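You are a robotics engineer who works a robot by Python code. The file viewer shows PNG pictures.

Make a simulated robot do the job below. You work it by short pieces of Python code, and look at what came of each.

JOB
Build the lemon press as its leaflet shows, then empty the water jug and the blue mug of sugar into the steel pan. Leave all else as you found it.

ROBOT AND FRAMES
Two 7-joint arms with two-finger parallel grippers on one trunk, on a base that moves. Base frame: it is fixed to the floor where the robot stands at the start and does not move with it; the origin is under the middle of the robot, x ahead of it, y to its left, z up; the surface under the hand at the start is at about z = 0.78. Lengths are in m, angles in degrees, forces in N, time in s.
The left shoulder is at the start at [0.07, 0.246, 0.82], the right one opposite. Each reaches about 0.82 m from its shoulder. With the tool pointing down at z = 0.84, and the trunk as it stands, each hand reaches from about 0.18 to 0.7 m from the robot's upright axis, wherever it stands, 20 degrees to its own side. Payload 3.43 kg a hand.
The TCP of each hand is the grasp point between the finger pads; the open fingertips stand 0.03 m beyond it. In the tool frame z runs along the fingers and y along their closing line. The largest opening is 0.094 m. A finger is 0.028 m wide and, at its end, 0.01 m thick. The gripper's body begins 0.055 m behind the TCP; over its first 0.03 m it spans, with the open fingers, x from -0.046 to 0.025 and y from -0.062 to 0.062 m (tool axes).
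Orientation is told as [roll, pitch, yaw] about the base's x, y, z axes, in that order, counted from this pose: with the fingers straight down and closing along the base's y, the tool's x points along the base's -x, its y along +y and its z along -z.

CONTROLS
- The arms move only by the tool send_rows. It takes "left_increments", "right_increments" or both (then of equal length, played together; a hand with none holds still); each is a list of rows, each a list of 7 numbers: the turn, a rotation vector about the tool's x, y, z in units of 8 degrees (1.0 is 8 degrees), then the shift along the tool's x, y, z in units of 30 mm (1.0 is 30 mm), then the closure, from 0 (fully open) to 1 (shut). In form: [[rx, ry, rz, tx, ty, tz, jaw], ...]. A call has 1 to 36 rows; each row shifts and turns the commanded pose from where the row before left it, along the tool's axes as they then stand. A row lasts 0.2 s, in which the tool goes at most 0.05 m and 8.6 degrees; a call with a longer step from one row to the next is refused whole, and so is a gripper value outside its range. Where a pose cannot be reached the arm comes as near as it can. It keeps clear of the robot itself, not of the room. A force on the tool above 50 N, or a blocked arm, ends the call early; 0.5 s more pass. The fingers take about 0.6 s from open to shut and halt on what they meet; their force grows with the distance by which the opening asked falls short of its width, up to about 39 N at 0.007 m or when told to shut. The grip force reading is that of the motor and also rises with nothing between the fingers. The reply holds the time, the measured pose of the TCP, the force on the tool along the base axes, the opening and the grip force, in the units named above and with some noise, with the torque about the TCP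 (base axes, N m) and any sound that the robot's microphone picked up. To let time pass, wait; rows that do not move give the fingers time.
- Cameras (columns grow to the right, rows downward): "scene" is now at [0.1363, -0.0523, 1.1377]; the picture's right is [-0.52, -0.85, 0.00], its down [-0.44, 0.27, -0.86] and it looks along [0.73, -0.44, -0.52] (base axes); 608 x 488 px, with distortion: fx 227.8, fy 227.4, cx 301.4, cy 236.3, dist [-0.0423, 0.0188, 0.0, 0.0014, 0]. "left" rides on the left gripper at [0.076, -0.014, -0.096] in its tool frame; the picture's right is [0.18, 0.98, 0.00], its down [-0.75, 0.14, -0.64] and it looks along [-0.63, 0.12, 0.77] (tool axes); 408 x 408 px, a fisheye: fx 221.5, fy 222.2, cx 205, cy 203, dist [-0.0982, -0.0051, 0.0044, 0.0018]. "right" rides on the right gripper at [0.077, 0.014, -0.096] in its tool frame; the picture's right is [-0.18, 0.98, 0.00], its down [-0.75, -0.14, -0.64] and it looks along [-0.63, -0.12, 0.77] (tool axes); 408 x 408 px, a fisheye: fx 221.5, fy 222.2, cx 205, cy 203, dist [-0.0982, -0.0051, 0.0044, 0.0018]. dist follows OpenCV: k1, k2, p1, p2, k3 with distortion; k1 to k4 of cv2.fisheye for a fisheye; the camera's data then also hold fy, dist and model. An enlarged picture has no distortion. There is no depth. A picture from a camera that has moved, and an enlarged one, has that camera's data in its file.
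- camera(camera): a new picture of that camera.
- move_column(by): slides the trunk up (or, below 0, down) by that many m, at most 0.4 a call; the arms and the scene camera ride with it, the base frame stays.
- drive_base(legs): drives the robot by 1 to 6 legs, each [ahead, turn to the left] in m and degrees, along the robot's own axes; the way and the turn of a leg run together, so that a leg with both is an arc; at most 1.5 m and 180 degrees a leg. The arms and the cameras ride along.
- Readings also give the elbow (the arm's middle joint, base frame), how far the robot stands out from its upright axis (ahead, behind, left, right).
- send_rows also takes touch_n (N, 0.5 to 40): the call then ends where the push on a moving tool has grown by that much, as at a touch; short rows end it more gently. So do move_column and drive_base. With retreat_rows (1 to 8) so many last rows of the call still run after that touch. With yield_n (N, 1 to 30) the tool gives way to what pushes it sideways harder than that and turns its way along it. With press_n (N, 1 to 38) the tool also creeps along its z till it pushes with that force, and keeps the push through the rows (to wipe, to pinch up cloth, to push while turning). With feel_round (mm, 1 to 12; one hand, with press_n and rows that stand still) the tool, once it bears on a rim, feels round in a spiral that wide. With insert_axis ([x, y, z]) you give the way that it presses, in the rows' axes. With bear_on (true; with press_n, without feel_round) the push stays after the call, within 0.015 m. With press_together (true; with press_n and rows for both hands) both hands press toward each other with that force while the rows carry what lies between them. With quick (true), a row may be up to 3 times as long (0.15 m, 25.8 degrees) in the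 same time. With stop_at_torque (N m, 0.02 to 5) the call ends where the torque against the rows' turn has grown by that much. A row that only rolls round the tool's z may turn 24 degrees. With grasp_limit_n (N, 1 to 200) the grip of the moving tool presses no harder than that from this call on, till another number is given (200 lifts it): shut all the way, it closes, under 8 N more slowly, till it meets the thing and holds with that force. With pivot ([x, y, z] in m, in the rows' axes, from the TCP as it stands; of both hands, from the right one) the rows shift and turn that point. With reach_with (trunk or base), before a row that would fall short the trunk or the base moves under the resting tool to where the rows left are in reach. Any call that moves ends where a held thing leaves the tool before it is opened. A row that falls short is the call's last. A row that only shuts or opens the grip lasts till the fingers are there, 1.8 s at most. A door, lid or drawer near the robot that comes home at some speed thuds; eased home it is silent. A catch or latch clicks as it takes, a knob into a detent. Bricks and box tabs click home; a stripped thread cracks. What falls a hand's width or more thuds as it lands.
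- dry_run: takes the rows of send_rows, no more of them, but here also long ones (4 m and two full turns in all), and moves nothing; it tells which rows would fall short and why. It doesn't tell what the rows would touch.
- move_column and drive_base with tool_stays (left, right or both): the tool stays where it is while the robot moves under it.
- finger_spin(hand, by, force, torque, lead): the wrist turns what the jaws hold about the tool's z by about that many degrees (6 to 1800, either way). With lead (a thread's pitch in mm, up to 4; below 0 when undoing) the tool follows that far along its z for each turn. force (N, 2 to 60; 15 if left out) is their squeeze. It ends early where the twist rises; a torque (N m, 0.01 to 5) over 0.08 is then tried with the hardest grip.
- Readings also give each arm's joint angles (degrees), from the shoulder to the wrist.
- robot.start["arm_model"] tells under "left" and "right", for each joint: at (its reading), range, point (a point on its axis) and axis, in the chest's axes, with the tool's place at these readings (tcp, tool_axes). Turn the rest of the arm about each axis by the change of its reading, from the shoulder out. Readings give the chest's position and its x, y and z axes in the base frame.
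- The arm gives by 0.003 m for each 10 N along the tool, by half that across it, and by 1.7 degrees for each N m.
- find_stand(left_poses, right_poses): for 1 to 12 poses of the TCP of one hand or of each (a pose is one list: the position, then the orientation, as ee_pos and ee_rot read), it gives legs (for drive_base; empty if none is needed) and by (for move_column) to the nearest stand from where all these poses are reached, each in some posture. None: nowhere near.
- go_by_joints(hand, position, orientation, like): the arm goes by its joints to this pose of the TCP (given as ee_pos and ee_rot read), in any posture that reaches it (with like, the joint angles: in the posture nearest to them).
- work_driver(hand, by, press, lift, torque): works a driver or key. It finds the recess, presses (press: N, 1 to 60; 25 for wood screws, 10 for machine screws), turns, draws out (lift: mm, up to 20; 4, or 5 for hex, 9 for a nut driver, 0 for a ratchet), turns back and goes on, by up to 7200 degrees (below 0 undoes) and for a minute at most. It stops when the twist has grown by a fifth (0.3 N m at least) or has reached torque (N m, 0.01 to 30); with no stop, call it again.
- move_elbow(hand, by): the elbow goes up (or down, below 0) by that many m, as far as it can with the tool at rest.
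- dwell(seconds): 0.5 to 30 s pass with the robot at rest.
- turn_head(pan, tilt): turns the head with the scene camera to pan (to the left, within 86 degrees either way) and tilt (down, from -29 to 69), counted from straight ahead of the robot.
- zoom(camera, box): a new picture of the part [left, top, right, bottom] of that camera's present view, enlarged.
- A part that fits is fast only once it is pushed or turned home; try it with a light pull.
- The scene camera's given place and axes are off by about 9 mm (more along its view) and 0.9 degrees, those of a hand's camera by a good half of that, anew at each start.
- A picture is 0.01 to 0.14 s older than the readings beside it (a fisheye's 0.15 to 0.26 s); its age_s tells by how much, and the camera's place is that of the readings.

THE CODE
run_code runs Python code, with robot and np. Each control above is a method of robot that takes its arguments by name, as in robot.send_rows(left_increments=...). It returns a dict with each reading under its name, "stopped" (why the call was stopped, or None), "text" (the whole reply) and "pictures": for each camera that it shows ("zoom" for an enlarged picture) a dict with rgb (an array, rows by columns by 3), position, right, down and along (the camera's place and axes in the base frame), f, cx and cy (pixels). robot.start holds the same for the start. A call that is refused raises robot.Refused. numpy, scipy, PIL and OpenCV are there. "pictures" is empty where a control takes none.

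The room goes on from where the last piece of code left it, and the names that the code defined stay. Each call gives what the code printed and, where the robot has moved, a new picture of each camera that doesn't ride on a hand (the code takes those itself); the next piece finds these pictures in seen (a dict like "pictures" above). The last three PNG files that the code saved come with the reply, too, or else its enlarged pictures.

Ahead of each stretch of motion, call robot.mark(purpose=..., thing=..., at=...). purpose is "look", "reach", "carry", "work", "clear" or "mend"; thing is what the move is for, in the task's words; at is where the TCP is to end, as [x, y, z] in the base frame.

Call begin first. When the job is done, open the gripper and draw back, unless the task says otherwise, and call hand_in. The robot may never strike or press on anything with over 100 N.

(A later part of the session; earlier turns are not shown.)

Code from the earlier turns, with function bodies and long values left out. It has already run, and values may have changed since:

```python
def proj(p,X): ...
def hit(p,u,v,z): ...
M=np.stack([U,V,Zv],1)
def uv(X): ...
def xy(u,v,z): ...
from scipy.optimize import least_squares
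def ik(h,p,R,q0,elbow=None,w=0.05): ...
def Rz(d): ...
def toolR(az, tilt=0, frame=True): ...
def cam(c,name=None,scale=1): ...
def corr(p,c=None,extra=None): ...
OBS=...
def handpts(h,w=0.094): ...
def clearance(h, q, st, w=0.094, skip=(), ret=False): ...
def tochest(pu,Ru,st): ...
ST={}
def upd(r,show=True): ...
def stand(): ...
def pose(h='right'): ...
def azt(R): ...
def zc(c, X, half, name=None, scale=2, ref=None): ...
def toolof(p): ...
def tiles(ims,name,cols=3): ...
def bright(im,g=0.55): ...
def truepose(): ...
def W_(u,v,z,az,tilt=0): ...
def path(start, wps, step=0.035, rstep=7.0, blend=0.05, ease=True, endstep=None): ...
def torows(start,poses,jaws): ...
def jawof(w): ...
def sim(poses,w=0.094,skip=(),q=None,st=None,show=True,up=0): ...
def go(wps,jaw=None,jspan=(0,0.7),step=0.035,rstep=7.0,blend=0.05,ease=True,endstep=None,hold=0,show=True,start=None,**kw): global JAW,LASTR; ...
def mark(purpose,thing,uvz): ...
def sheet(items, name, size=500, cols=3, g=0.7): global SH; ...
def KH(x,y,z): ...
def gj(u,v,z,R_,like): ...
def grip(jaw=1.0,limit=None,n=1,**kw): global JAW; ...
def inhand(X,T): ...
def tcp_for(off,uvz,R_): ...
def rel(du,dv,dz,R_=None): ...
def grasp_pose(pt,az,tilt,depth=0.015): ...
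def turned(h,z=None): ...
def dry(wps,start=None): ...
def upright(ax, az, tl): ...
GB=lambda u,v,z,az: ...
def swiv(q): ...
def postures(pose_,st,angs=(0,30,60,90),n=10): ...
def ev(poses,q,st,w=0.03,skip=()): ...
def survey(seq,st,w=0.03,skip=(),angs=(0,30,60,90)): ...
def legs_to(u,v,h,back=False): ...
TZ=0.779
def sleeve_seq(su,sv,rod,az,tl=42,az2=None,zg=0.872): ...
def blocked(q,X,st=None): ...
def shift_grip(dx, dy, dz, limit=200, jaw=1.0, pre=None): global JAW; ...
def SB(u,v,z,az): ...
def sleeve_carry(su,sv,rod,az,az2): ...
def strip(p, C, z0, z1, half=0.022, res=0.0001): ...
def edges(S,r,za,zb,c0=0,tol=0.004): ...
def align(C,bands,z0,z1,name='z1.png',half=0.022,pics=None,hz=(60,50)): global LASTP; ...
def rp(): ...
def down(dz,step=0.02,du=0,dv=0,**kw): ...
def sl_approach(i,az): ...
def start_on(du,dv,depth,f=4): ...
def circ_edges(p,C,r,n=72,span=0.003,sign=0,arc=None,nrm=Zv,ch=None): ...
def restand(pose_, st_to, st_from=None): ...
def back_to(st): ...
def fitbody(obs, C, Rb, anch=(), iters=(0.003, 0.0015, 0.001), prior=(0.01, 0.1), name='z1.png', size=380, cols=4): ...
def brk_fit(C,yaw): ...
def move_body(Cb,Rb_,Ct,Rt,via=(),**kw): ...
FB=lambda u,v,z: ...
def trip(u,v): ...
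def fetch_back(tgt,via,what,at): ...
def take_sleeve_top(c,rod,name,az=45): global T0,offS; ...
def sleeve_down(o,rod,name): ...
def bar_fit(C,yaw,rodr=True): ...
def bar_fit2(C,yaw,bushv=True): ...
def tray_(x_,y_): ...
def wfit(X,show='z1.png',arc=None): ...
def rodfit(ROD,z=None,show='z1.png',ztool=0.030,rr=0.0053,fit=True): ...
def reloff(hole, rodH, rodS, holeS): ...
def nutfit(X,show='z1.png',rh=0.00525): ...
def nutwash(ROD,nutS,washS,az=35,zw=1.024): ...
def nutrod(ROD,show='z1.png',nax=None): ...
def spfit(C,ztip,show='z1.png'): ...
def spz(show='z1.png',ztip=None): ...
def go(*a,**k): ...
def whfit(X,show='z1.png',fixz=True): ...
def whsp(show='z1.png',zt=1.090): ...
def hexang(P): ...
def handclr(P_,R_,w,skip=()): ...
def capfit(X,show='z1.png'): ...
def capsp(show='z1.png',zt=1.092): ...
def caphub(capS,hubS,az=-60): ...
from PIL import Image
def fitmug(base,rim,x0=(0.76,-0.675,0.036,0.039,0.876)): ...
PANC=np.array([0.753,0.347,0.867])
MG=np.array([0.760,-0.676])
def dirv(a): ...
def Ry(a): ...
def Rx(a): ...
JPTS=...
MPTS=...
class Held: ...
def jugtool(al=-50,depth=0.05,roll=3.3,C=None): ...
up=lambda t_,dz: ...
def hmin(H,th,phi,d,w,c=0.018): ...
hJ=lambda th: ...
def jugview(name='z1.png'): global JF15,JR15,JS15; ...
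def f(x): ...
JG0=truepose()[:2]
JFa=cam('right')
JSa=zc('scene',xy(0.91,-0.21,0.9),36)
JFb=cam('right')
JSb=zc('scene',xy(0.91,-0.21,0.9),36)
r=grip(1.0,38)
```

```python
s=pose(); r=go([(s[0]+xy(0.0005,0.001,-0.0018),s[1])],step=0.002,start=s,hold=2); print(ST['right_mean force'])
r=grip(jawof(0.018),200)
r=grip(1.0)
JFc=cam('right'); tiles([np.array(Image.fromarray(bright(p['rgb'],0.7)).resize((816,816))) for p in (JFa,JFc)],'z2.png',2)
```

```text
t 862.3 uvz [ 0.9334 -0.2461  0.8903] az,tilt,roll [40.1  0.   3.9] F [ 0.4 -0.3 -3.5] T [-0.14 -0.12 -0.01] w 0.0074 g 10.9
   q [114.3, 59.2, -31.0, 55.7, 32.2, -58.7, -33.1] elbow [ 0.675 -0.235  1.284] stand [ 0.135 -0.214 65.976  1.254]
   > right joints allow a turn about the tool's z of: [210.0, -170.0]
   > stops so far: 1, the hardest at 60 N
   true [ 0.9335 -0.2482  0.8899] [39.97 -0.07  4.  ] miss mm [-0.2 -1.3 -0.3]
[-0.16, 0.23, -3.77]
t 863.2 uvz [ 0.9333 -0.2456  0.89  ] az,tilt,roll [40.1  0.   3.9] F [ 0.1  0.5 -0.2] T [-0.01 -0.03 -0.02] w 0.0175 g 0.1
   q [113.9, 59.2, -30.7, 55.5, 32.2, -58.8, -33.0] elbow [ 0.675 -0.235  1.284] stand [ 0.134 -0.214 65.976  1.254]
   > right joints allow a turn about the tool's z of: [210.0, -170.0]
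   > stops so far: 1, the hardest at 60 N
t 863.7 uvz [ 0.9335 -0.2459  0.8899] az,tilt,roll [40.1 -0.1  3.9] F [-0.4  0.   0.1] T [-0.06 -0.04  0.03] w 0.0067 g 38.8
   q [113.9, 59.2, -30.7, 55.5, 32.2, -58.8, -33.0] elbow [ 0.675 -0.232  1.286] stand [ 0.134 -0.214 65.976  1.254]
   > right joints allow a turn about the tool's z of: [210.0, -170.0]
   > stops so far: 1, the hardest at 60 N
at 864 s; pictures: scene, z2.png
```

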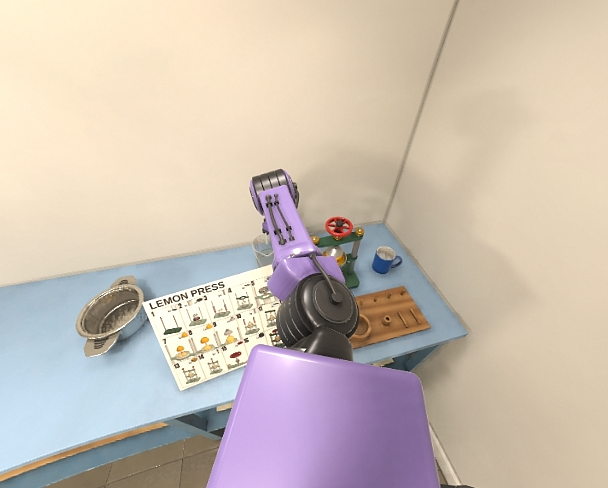

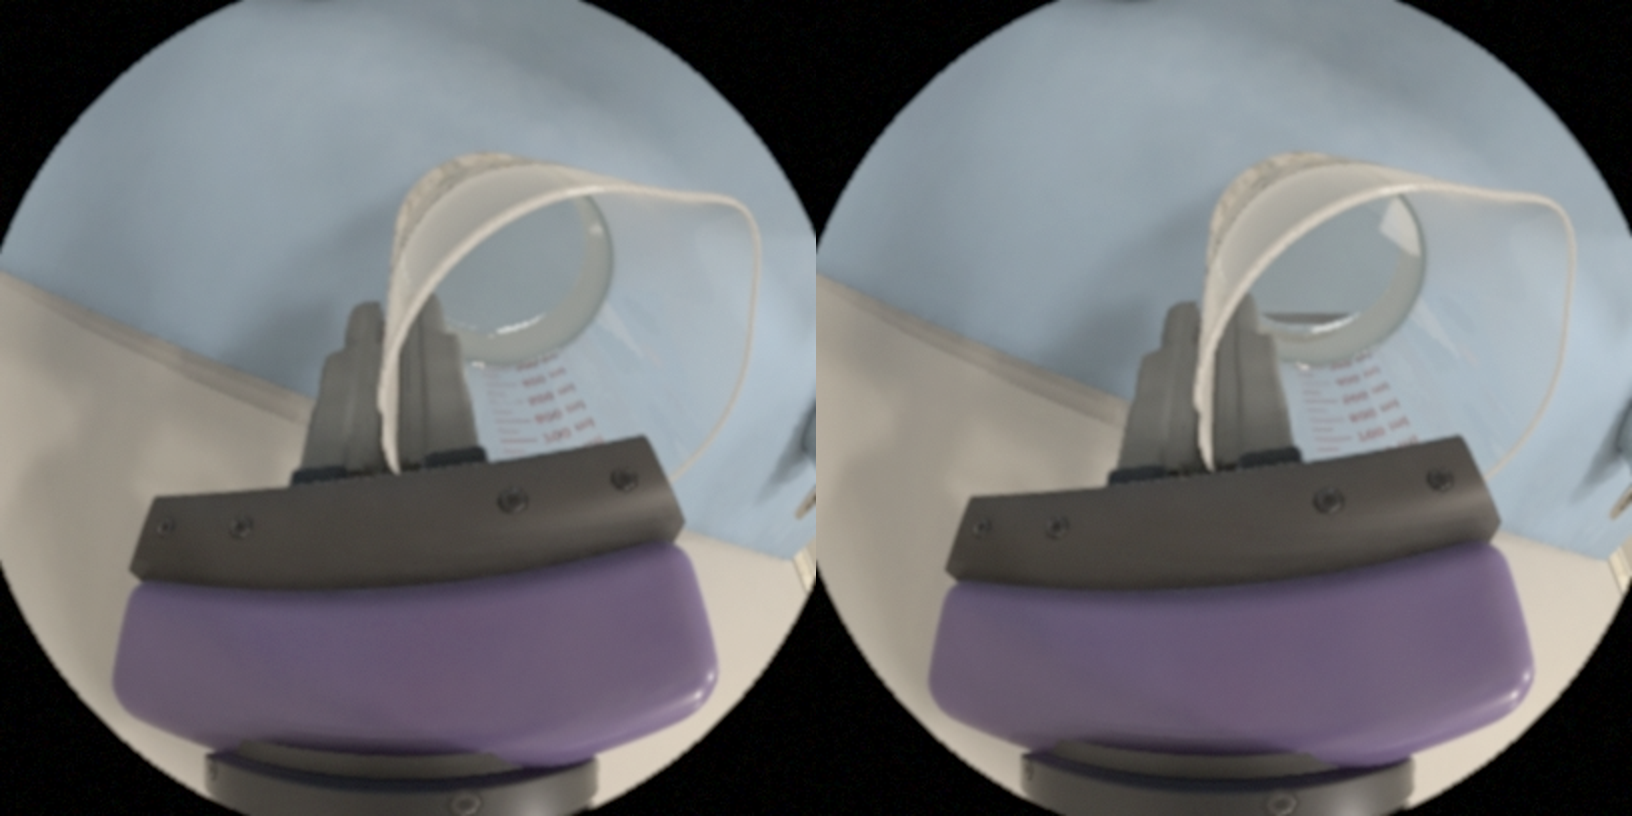

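```python
JG0=truepose()[:2]; print(uv(JG0[0]).round(4),azt(JG0[1]).round(2))
cl=[(JFc,(a-816)/2,b/2) for a,b in [(1204,400),(1215,330),(1245,278),(1290,232),(1340,202),(1385,189),(1561,385),(1535,435),(1500,468)]]
def f(x):
    B=np.array([uv(hit(corr(p),a,b,0.9115)) for p,a,b in cl]); return np.hypot(B[:,0]-x[0],B[:,1]-x[1])-0.0578
s_=least_squares(f,[0.9015,-0.205],x_scale=0.001); print(s_.x.round(4),(s_.fun*1e3).round(1))
tp=uv(hit(corr(JFc),(1562-816)/2,208/2,0.9115)); print(tp,np.degrees(np.arctan2(tp[1]-s_.x[1],tp[0]-s_.x[0])))
JC1=np.array([0.9005,-0.2065,0.9115])
JPTS[-6]=[0.073,0,0]
JH=Held(JC1,Rz(178),JG0,JPTS,(0.072,0,0))
hJ=lambda th: float(np.interp(th,[0,20,40,55,65,75,95,110],[0.162,0.142,0.10,0.064,0.045,0.036,0.033,0.043]))
C1=JH.tool([0.868,-0.2,1.04],Rz(125)); L1=[JH.tool(JC1+[-0.005,0,0.04],Rz(178)),C1]
ps=path(JG0,L1); q1=sim(ps,0.007,('jug',)); print(JH.clr(ps,('jug',)),azt(C1[1]),uv(C1[0]))
st=stand(); q=q1
for h in np.linspace(st[2],91,6): q=sim([C1],0.007,('jug',),q,(st[0],st[1],h,st[3]),show=h>90)
for vs in (0.13,0.17,0.21):
    STP=(0.127,vs,91,st[3]); C2=restand(C1,(st[0],st[1],91),STP) 
    print(vs,JH.obj(C2)[0].round(3))
    PP=[JH.pour(th,90,0.025,hJ(th)) for th in range(0,111,5)]
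    ps=path(C2,PP[2:]); print(ev(ps,q,STP,0.007,('jug',)),JH.clr(ps,('jug',)))
print(JH.clr([(C1[0]+xy(0,dv,0),C1[1]) for dv in np.arange(0,0.42,0.02)],('jug',)))
for dv in np.arange(0,0.42,0.1): print(clearance('right',q,(0.13,st[1]+dv,91,st[3]),0.007,('jug',))[0])
```

```text
[ 0.9337 -0.2478  0.8895] [40.01 -0.1   3.95]
[ 0.8958 -0.2056] [ 1.6  2.1  1.6  0.9  0.  -1.1  2.   3.3  0.2]
[ 0.8269 -0.2059  0.9115] -179.76700821352895
sim n 11 err 0.000 q [143.  33. -63.  95.  48. -53.   2.] elbow [ 0.612 -0.186  1.428] [('body-back', 0.026, 0), ('arm-back', 0.036, 0), ('cam-back', 0.037, 0), ('fing-back', 0.065, 0)]
[('table', (0.016, 0)), ('back', (0.028, 0)), ('pbase', (0.103, 0)), ('leaflet', (0.124, 10))] [-12.9917  -0.0979   3.9452] [ 0.855  -0.2514  1.018 ]
sim n 1 err 0.000 q [ 166.   53. -109.   88.   60.  -61.  -12.] elbow [ 0.628 -0.108  1.402] [('body-nuts', 0.074, 0), ('body-rodL', 0.083, 0), ('body-bar', 0.084, 0), ('cam-leaflet', 0.093, 0)]
0.13 [0.861 0.144 1.04 ]
('err 0.000 q6min 39 lim (6, 1) clr 0.020 cam-pan sw -82..-28', array([  68.8418,    5.7777,  -61.3653,   71.146 ,   43.4731, -124.8136,  119.8035])) [('pan', (0.02, 8)), ('table', (0.095, 12)), ('leaflet', (0.1, 17)), ('back', (0.113, 0))]
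0.17 [0.861 0.184 1.04 ]
('err 0.000 q6min 37 lim (6, 1) clr 0.020 cam-pan sw -88..-28', array([  66.7038,    3.6341,  -62.5446,   78.8392,   40.6436, -114.4665,  113.1977])) [('pan', (0.02, 8)), ('table', (0.095, 12)), ('leaflet', (0.1, 17)), ('back', (0.113, 0))]
0.21 [0.861 0.224 1.04 ]
('err 0.000 q6min 35 lim (6, 1) clr 0.020 cam-pan sw -93..-29', array([  64.0772,    2.3406,  -63.1113,   85.1596,   39.1156, -105.4852,  107.9104])) [('pan', (0.02, 8)), ('table', (0.095, 12)), ('leaflet', (0.1, 17)), ('back', (0.113, 0))]
[('pan', (0.055, 20)), ('back', (0.097, 0)), ('leaflet', (0.124, 0)), ('nuts', (0.127, 0))]
(np.float64(0.07099583515101249), 'body', 'nuts')
(np.float64(0.10005741394562936), 'cam', 'leaflet')
(np.float64(0.11129538551189022), 'cam', 'leaflet')
(np.float64(0.12075950202513586), 'body', 'back')
(np.float64(0.12075950202513586), 'body', 'back')
at 864 s; pictures: none, as the robot has not moved
```

```python
JH=Held([0.899,-0.2065,0.9115],Rz(179),JG0,JPTS,(0.072,0,0))
STJ2=stand(); print(STJ2)
C1=JH.tool([0.868,-0.2,1.04],Rz(125)); L1=[JH.tool(JH.C0+[-0.005,0,0.04],Rz(179)),C1]
mark('carry','water jug',(0.85,0.135,1.018))
r=go(L1,step=0.025,rstep=6,start=JG0)
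lg=legs_to(0.127,0.17,91); print(lg)
upd(robot.drive_base(legs=[lg[0]],tool_stays='right'))
print(JH.obj(pose())[0].round(3),azt(pose()[1]).round(1))
```

```text
(np.float64(0.13445566075303858), np.float64(-0.2138170369532414), np.float64(65.97569122780006), np.float64(1.2538))
t 866.8 uvz [ 0.8543 -0.2498  1.0188] az,tilt,roll [-13.7  -0.    4. ] F [ 0.2 -0.2 -3.8] T [-0.19  0.02  0.01] w 0.0068 g 39.0
   q [142.5, 32.1, -62.6, 95.1, 49.0, -52.8, 2.2] elbow [ 0.612 -0.184  1.43 ] stand [ 0.135 -0.214 65.976  1.253]
   > right joints allow a turn about the tool's z of: [180.0, -200.0]
   > stops so far: 1, the hardest at 60 N
   true [ 0.8546 -0.251   1.0181] [-13.74  -0.01   3.91] miss mm [-0.4  1.3  0.1]
[[0, 25.265739411856345], [0.38421651147823155, 0], [0, -0.24143063965641431]]
t 871.6 uvz [ 0.8545 -0.2545  1.0182] az,tilt,roll [-14.5  -0.    3.8] F [ 0.  -0.3 -3.3] T [-0.19  0.04  0.  ] w 0.0068 g 39.0
   q [165.5, 53.1, -109.0, 88.3, 60.3, -61.5, -11.4] elbow [ 0.626 -0.109  1.402] stand [ 0.136 -0.214 90.787  1.253]
   > stops so far: 1, the hardest at 60 N
[ 0.868 -0.202  1.04 ] [-14.5  -0.    3.8]
at 872 s; pictures: scene
```

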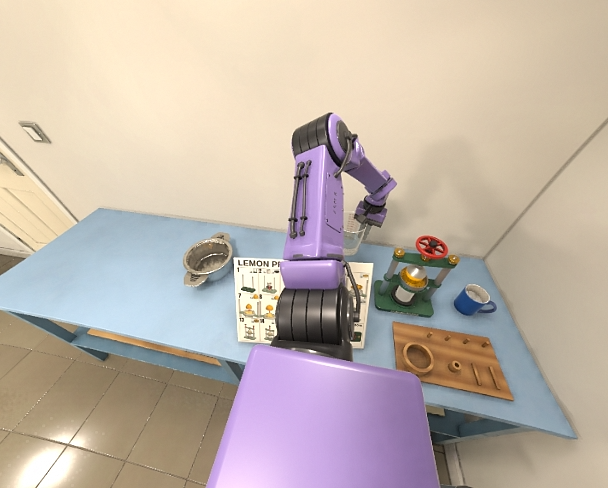

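```python
PRS2=zc('scene',xy(0.752,-0.445,0.94),55); MG16=zc('scene',xy(0.755,-0.68,0.83),30)
tiles([PRS2['rgb'],MG16['rgb']],'z1.png',2)
upd(robot.drive_base(legs=[[0.384,0]]))
print(JH.obj(pose())[0].round(3),azt(pose()[1]).round(1))
JFd=cam('right'); Image.fromarray(bright(JFd['rgb'],0.7)).resize((816,816)).save('z2.png')
```

```text
t 874.4 uvz [0.847  0.1355 1.0189] az,tilt,roll [-14.   -0.1   3.9] F [-0.4 -0.4 -3.8] T [-0.19  0.08  0.01] w 0.0068 g 39.2
   q [165.5, 53.2, -109.0, 88.2, 60.3, -61.5, -11.3] elbow [0.621 0.277 1.402] stand [ 0.129  0.171 91.159  1.253]
   > stops so far: 1, the hardest at 60 N
[0.86  0.188 1.041] [-14.   -0.1   3.9]
at 874 s; pictures: scene, z1.png, z2.png
```

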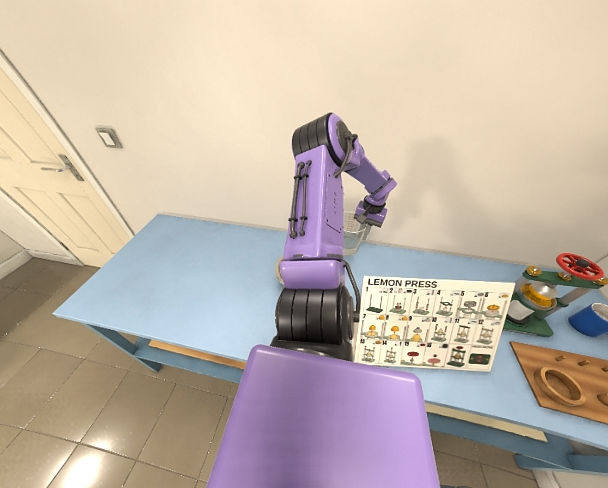

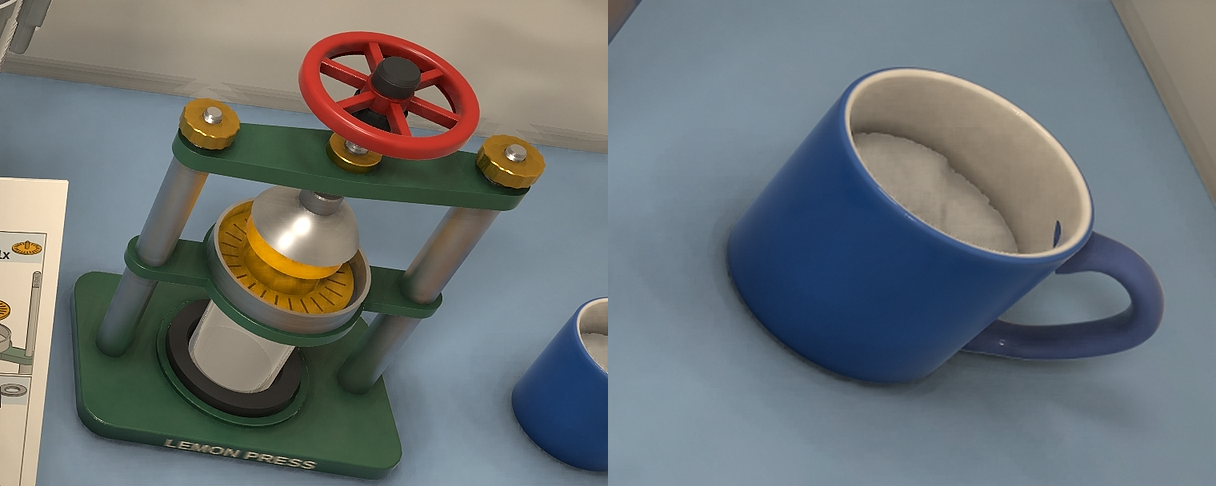

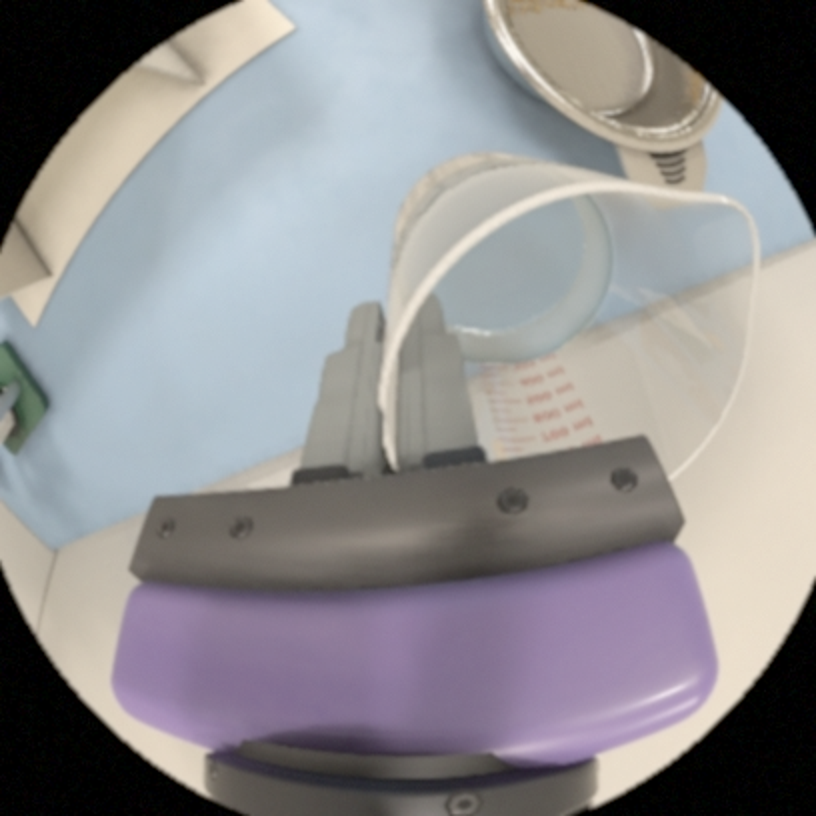

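```python
im=Image.fromarray(bright(JFd['rgb'],0.7)).resize((816,816))
from PIL import ImageDraw
def overlay(p,circs=(),marks=(),size=816,g=0.7):
    im=Image.fromarray(bright(p['rgb'],g)); k=size/im.size[0]; im=im.resize((size,int(im.size[1]*k))); d=ImageDraw.Draw(im); q=corr(p)
    for c in circs:
        for a in range(0,360,8):
            X=xy(*(np.array(c[:3])+c[3]*dirv(a)))
            if (X-q['position'])@q['along']<=0.005: continue
            x,y=(np.array(proj(q,X))+0.5)*k; d.ellipse([x-1.5,y-1.5,x+1.5,y+1.5],fill=(255,0,0))
    for m in marks:
        x,y=(np.array(proj(q,xy(*m)))+0.5)*k; d.line([x-6,y,x+6,y],fill=(255,0,255)); d.line([x,y-6,x,y+6],fill=(255,0,255))
    return np.array(im)
Image.fromarray(overlay(JFd,[(*PANC,0.0995)])).save('z2.png')
s=truepose()[:2]; CARRY=s
PJ=lambda th: JH.pour(th,90,0.025,hJ(th))
wA=[PJ(th) for th in (12,20,30,40,50)]
ps=path(s,wA,step=0.025,rstep=5); print(len(ps)); q=sim(ps,0.007,('jug',)); print(JH.clr(ps,('jug',)))
rest=[PJ(th) for th in range(56,111,6)]
print(robot.dry_run(right_increments=torows(s,ps+rest,[1.0]*(len(ps)+len(rest))))['text'])
print(ev(ps+rest,np.array(ST['right_joint angles']),stand(),0.007,('jug',)))
```

```text
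17
sim n 17 err 0.000 q [100.  10. -67. 119.  51. -51.  60.] elbow [0.444 0.526 1.292] [('body-leaflet', 0.064, 6), ('fing-leaflet', 0.09, 8), ('fing-pan', 0.113, 16), ('cam-leaflet', 0.116, 3)]
[('pan', (0.02, 10)), ('table', (0.096, 16)), ('leaflet', (0.107, 8)), ('back', (0.11, 0))]
every row is in reach
('err 0.000 q6min 38 lim (6, 1) clr 0.020 cam-pan sw -88..-29', array([  66.6191,    3.0814,  -62.8736,   79.8371,   40.695 , -113.8596,  113.5308]))
at 874 s; pictures: scene, z2.png
```

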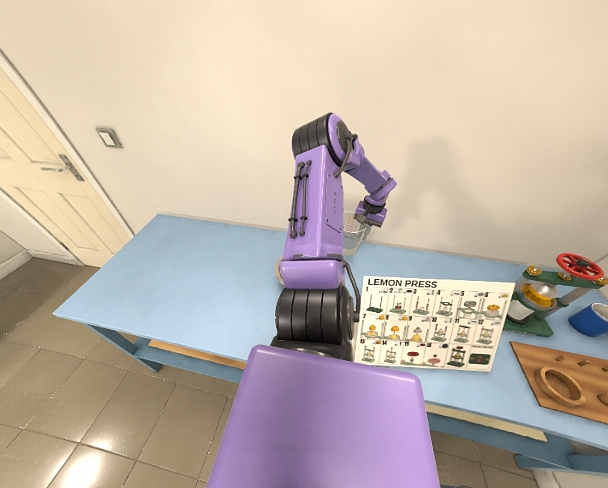

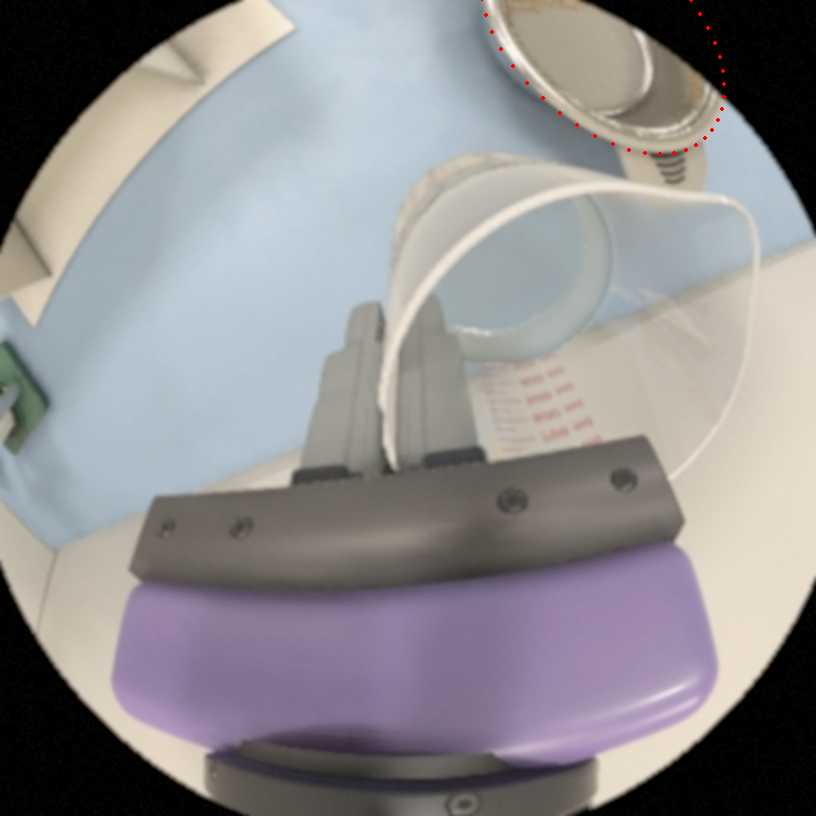

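```python
mark('work','water jug',uv(PJ(50)[0]))
r=go(wA,step=0.022,rstep=4.5,endstep=0.004,start=s)
def pourview(H):
    global PF,PS_
    PF=cam('right'); T=toolof(PF); C,Ro=H.obj(T); L=C+Ro@H.lip
    print('lip-pan',(L-PANC).round(3),'tilt %.1f'%np.degrees(np.arccos(Ro[2,2])))
    PS_=zc('scene',xy(0.753,0.32,0.91),60)
    a=overlay(PF,[(*PANC,0.0995)],[L,(L[0],L[1],PANC[2])]); b_=overlay(PS_,[(*PANC,0.0995)],[L,(L[0],L[1],PANC[2])],size=1020,g=0.85)
    Image.fromarray(np.hstack([a,np.pad(b_,((0,816-b_.shape[0]),(0,0),(0,0)))])).save('z2.png')
pourview(JH)
```

```text
t 878.9 uvz [0.7121 0.2367 1.0107] az,tilt,roll [-57.8  43.5 -27.2] F [ 0.1 -0.1 -4.2] T [0.08 0.15 0.02] w 0.0068 g 38.9
   q [99.1, 9.2, -67.2, 118.6, 53.4, -51.9, 59.0] elbow [0.44  0.528 1.286] stand [ 0.128  0.171 91.161  1.253]
   > right joints allow a turn about the tool's z of: [120.0, -310.0]
   > stops so far: 1, the hardest at 60 N
   true [0.7138 0.2356 1.0107] [-57.68  43.51 -27.2 ] miss mm [ 1.5 -0.6 -0.5]
lip-pan [ 0.001 -0.025  0.076] tilt 49.8
at 879 s; pictures: scene, z2.png
```

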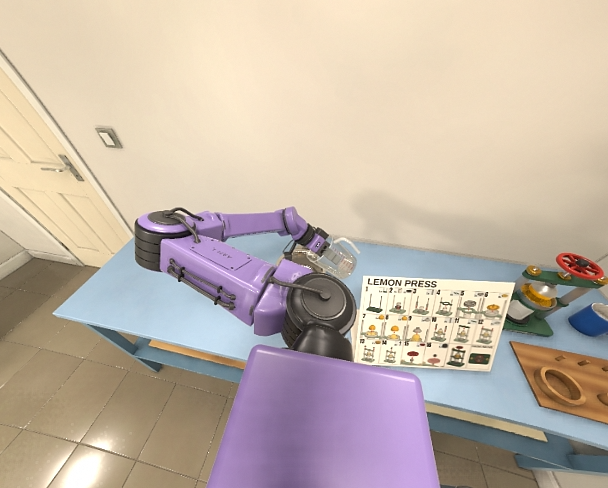

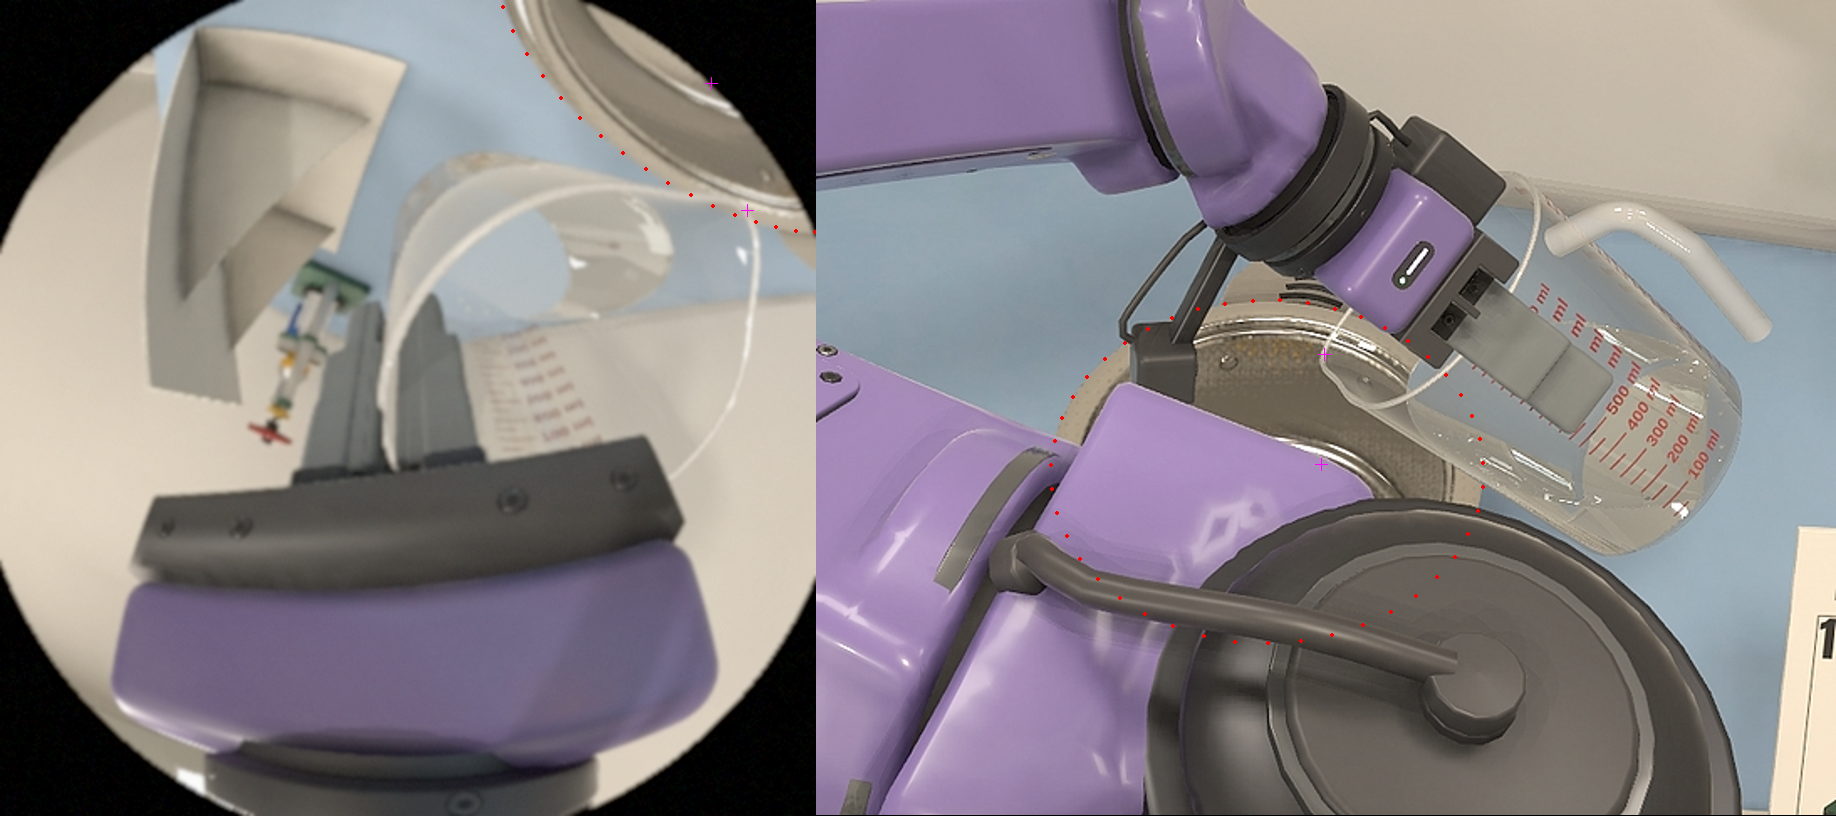

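```python
ths=np.r_[51.5,54,56.5,59,61,np.arange(62.6,95,1.6),97,99.5,102,104.5,106.5,108]
ps=[PJ(t_) for t_ in ths]; ps+=[ps[-1]]*(36-len(ps)); print(len(ths))
s=truepose()[:2]
print(robot.dry_run(right_increments=torows(s,ps,[1.0]*36))['text'])
mark('work','water jug',uv(ps[-1][0]))
r=robot.send_rows(right_increments=torows(s,ps,[1.0]*36)); upd(r); print(ST.get('right_mean force'))
pourview(JH)
```

```text
32
every row is in reach
t 886.7 uvz [0.7103 0.3354 1.0179] az,tilt,roll [-100.3  105.9  -40. ] F [-0.4  0.3 -0.1] T [ 0.04  0.05 -0.01] w 0.0068 g 38.8
   q [66.8, 2.4, -63.5, 80.9, 41.6, -111.9, 112.2] elbow [0.406 0.503 1.131] stand [ 0.128  0.17  91.161  1.254]
   > right joints allow a turn about the tool's z of: [70.0, -360.0]
   > stops so far: 1, the hardest at 60 N
[0.0, 0.09, -0.75]
lip-pan [-0.001 -0.024  0.042] tilt 108.1
at 887 s; pictures: scene, z2.png
```

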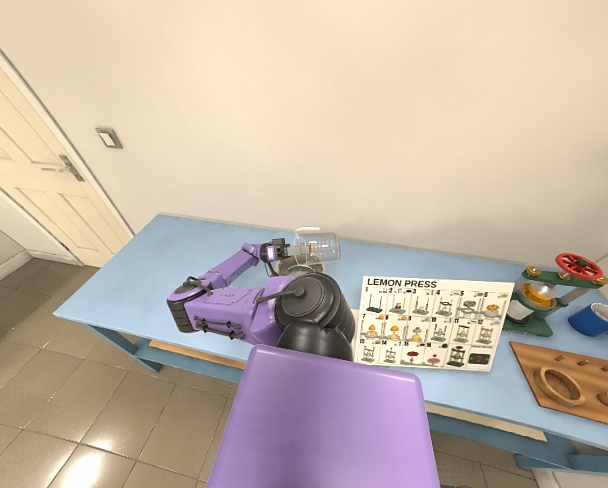

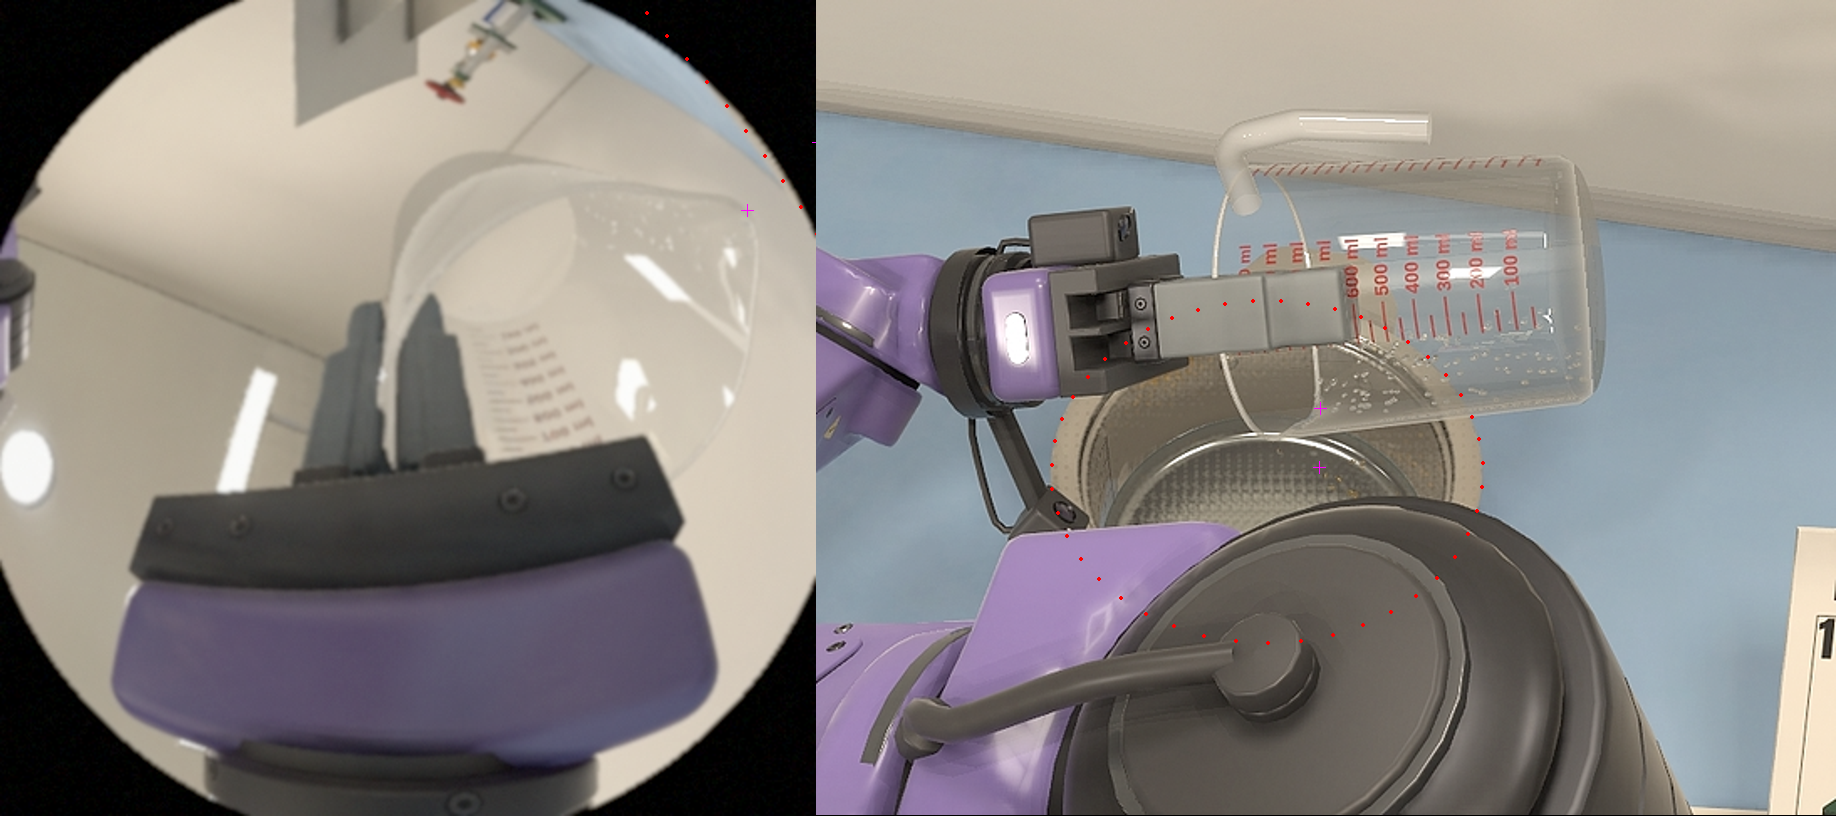

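```python
for p in (MG16,):
    sheet([(p,(0.755,-0.68,0.83),0.085,[(*MG,0.875,0.040),(*MG,TZ+0.003,0.036)],[np.r_[MG,0.845]+0.078*dirv(-115)])],'z1.png',size=800,cols=1,g=0.8)
MC0=np.r_[MG,0.875]
def mugtool(az,be,hc=0.035,zc_=0.012,flip=False,C=None):
    C=MC0 if C is None else C
    R_=toolR(az+180,-be) if flip else toolR(az,be)
    return (xy(*(C-[0,0,hc]))-R_[:,2]*zc_,R_)
def parts_clr(t_,w,names):
    F,B,C=handpts('right',w); o={}
    W=np.array([[0,0,-z_,0.045] for z_ in (0.15,0.175,0.2)])
    for pn,(X,r) in {'fing':(F,0),'body':(B,0),'cam':(C[:2,:3],C[:2,3]),'wrist':(W[:,:3],W[:,3])}.items():
        Xw=uv(X@t_[1].T+t_[0])
        for n in names: o[pn+'-'+n]=round(float((OBS[n](Xw)-r).min()),3)
    return sorted(o.items(),key=lambda a:a[1])[:4]
for az in (-60,-50,10,20,30,40,50):
    for be in (30,40,50):
        t_=mugtool(az,be); print(az,be,parts_clr(t_,0.094,[n for n in OBS if n!='jug']))
```

```text
-60 30 [('fing-mug', 0.006), ('cam-bracket', 0.01), ('cam-slR', 0.013), ('wrist-bar', 0.014)]
-60 40 [('fing-mug', 0.007), ('wrist-bar', 0.009), ('wrist-nuts', 0.012), ('cam-slR', 0.014)]
-60 50 [('fing-mug', 0.007), ('body-bracket', 0.007), ('body-slR', 0.01), ('wrist-slR', 0.014)]
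-50 30 [('fing-mug', -0.002), ('body-mug', 0.017), ('wrist-bar', 0.031), ('wrist-nuts', 0.032)]
-50 40 [('fing-mug', -0.002), ('body-mug', 0.015), ('body-slR', 0.024), ('body-bracket', 0.027)]
-50 50 [('fing-mug', -0.0), ('body-mug', 0.015), ('body-bracket', 0.016), ('body-slR', 0.019)]
10 30 [('fing-mug', -0.003), ('body-mug', 0.017), ('fing-table', 0.038), ('cam-tray', 0.05)]
10 40 [('fing-mug', -0.004), ('body-mug', 0.015), ('cam-tray', 0.026), ('fing-table', 0.038)]
10 50 [('fing-mug', -0.005), ('cam-tray', 0.0), ('body-mug', 0.015), ('fing-table', 0.039)]
20 30 [('fing-mug', 0.005), ('body-mug', 0.017), ('fing-table', 0.038), ('cam-tray', 0.05)]
20 40 [('fing-mug', -0.0), ('body-mug', 0.015), ('cam-tray', 0.026), ('fing-table', 0.038)]
20 50 [('fing-mug', -0.005), ('cam-tray', 0.0), ('body-mug', 0.013), ('fing-table', 0.039)]
30 30 [('fing-mug', 0.007), ('body-mug', 0.017), ('fing-table', 0.038), ('cam-tray', 0.051)]
30 40 [('fing-mug', 0.007), ('body-mug', 0.011), ('cam-tray', 0.027), ('fing-table', 0.038)]
30 50 [('cam-tray', 0.002), ('fing-mug', 0.005), ('body-mug', 0.008), ('fing-table', 0.039)]
40 30 [('fing-mug', 0.007), ('body-mug', 0.017), ('fing-table', 0.038), ('cam-tray', 0.055)]
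40 40 [('fing-mug', 0.007), ('body-mug', 0.008), ('cam-tray', 0.034), ('fing-table', 0.038)]
40 50 [('body-mug', 0.004), ('fing-mug', 0.007), ('cam-tray', 0.016), ('wrist-rwall', 0.022)]
50 30 [('fing-mug', 0.007), ('body-mug', 0.017), ('fing-table', 0.038), ('wrist-rwall', 0.045)]
50 40 [('body-mug', 0.006), ('fing-mug', 0.007), ('wrist-rwall', 0.022), ('fing-table', 0.038)]
50 50 [('body-mug', 0.0), ('wrist-rwall', 0.002), ('fing-mug', 0.007), ('cam-tray', 0.034)]
at 887 s; pictures: z1.png
```

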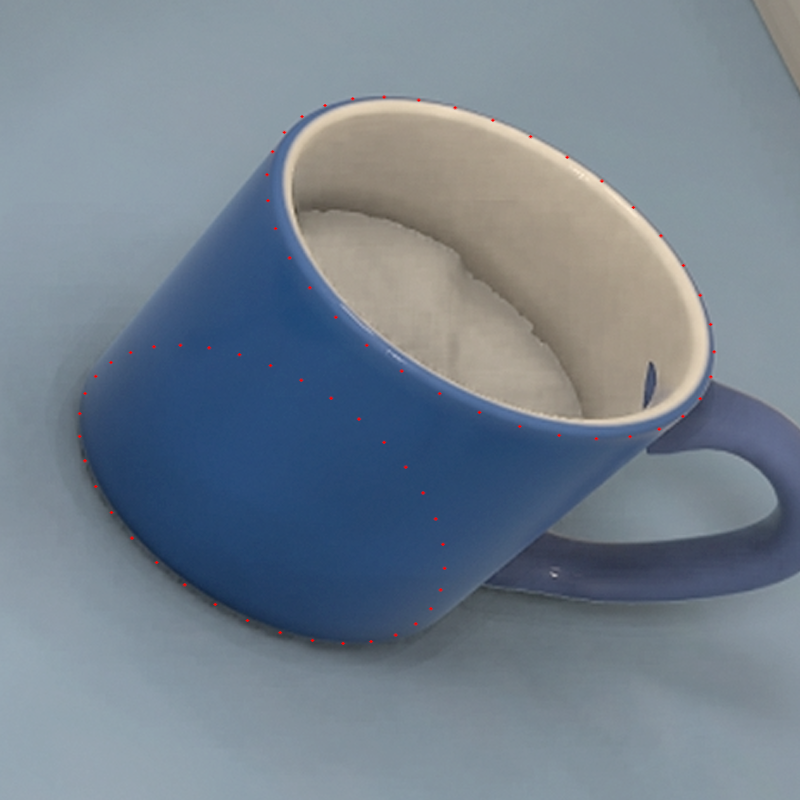

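```python
MT=mugtool(40,35); print(uv(MT[0]))
MH=Held(MC0,Rz(40),MT,np.vstack([MPTS,[np.r_[r_*dirv(-155)[:2],z] for r_,z in ((0.07,-0.008),(0.08,-0.03),(0.06,-0.06))]]),(0.038,0,0))
back=lambda t_,d:(t_[0]-t_[1][:,2]*d,t_[1])
qnow=np.array(ST['right_joint angles']); STP=stand()
wB=[PJ(th) for th in (95,75,55,40,30,20,12)]+[CARRY]
qc=sim(path(truepose()[:2],wB,step=0.035,rstep=7),0.007,('jug',))
def follow(poses,q,st):
    for t_ in poses: q,e=ik('right',*tochest(uv(t_[0]),M.T@t_[1],st),q)
    return q,e
JHOV=JH.tool(JH.C0+[-0.005,0,0.04],Rz(179))
for h in (91,80,66,50):
  for v in (-0.22,-0.3,-0.38,-0.46):
    st=(0.135,v,h,1.254)
    c0=restand(CARRY,STP,(0.135,v,91,1.254))
    q=qc
    for hh in np.linspace(91,h,5): q,e=follow([c0],q,(0.135,v,hh,1.254))
    s1,q1=ev(path(c0,[JHOV,JG0],step=0.04,rstep=8,ease=False),q,st,0.007,('jug',))
    s2,q2=ev(path(JG0,[up(JG0,0.08),up(JG0,0.27),W_(0.72,-0.6,1.19,40,15),back(MT,0.14),MT],step=0.04,rstep=8,ease=False),q1,st,0.094,('jug','mug'))
    print(h,v,'| jug',s1,'| mug',s2,q2.round())
```

```text
[ 0.7547 -0.6804  0.8498]
sim n 21 err 0.000 q [ 166.   53. -109.   88.   60.  -61.  -11.] elbow [0.621 0.277 1.403] [('cam-pan', 0.024, 0), ('body-leaflet', 0.064, 14), ('body-pan', 0.066, 0), ('arm-pan', 0.077, 0)]
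91 -0.22 | jug err 0.000 q6min 61 lim (0, 1) clr 0.024 body-back sw -32..-27 | mug err 0.213 q6min 71 lim (0, 1) clr -0.013 fing-bracket sw -105..-30 [ 117.  139. -107.   19.  164. -109.  -85.]
91 -0.3 | jug err 0.000 q6min 60 lim (4, 1) clr 0.024 body-back sw -27..-14 | mug err 0.148 q6min 64 lim (0, 1) clr 0.017 arm-rwall sw -101..104 [109. 139. -67.  28. 123. -91. -98.]
91 -0.38 | jug err 0.000 q6min 58 lim (5, 1) clr 0.012 cam-wheel sw -26..-3 | mug err 0.112 q6min 63 lim (0, 1) clr 0.017 arm-rwall sw -98..-9 [ 126.  124. -103.   52.  156. -104.  -98.]
91 -0.46 | jug err 0.000 q6min 56 lim (6, 1) clr -0.008 cam-wheel sw -26..8 | mug err 0.024 q6min 65 lim (0, 1) clr 0.017 arm-rwall sw -88..0 [ 137.  107. -106.   76.  153. -102. -108.]
80 -0.22 | jug err 0.000 q6min 54 lim (14, 1) clr 0.024 body-back sw -21..-6 | mug err 0.108 q6min 61 lim (0, 1) clr 0.024 body-back sw -105..177 [116. 147. -17.   2.  58. -90. -84.]
80 -0.3 | jug err 0.000 q6min 54 lim (16, 1) clr 0.024 body-back sw -20..-2 | mug err 0.016 q6min 59 lim (0, 1) clr 0.017 arm-rwall sw -94..-6 [ 129.  123. -109.   40.  154. -103.  -96.]
80 -0.38 | jug err 0.000 q6min 53 lim (17, 1) clr 0.012 cam-wheel sw -20..-4 | mug err 0.000 q6min 61 lim (0, 1) clr 0.017 arm-rwall sw -86..-3 [ 154.  105. -126.   70.  153. -103. -107.]
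80 -0.46 | jug err 0.000 q6min 53 lim (18, 1) clr -0.008 cam-wheel sw -20..-7 | mug err 0.000 q6min 63 lim (0, 1) clr 0.017 arm-rwall sw -66..0 [ 170.   90. -126.   88.  138.  -89. -123.]
66 -0.22 | jug err 0.000 q6min 52 lim (27, 1) clr 0.024 body-back sw -17..-6 | mug err 0.000 q6min 60 lim (0, 1) clr 0.017 arm-rwall sw -90..-3 [ 138.  120. -123.   26.  153. -100.  -92.]
66 -0.3 | jug err 0.000 q6min 51 lim (28, 1) clr 0.024 body-back sw -17..-9 | mug err 0.000 q6min 61 lim (0, 1) clr 0.017 arm-rwall sw -74..0 [ 170.   97. -133.   65.  135.  -94. -112.]
66 -0.38 | jug err 0.000 q6min 51 lim (29, 1) clr 0.012 cam-wheel sw -17..-11 | mug err 0.000 q6min 62 lim (0, 1) clr 0.017 arm-rwall sw -47..0 [ 170.   82. -114.   84.  118.  -76. -129.]
66 -0.46 | jug err 0.002 q6min 51 lim (13, 4) clr -0.008 cam-wheel sw -17..-13 | mug err 0.000 q6min 54 lim (0, 1) clr 0.017 arm-rwall sw -33..5 [ 170.   73. -101.   98.  116.  -62. -142.]
50 -0.22 | jug err 0.000 q6min 54 lim (40, 1) clr 0.024 body-back sw -17..-11 | mug err 0.000 q6min 67 lim (0, 1) clr 0.017 arm-rwall sw -41..3 [ 170.   89. -107.   56.   99.  -75. -114.]
50 -0.3 | jug err 0.000 q6min 54 lim (29, 4) clr 0.024 body-back sw -17..-12 | mug err 0.000 q6min 59 lim (0, 1) clr 0.017 arm-rwall sw -26..4 [ 170.   77.  -94.   78.   92.  -59. -129.]
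50 -0.38 | jug err 0.021 q6min 55 lim (16, 4) clr 0.012 cam-wheel sw -17..-11 | mug err 0.009 q6min 46 lim (0, 1) clr 0.017 arm-rwall sw -17..10 [ 169.   71.  -84.   93.   94.  -46. -142.]
50 -0.46 | jug err 0.063 q6min 55 lim (12, 4) clr -0.008 cam-wheel sw -17..-12 | mug err 0.052 q6min 34 lim (0, 1) clr 0.017 arm-rwall sw -10..4 [ 169.   68.  -74.  104.  104.  -35. -158.]
at 887 s; pictures: none, as the robot has not moved
```

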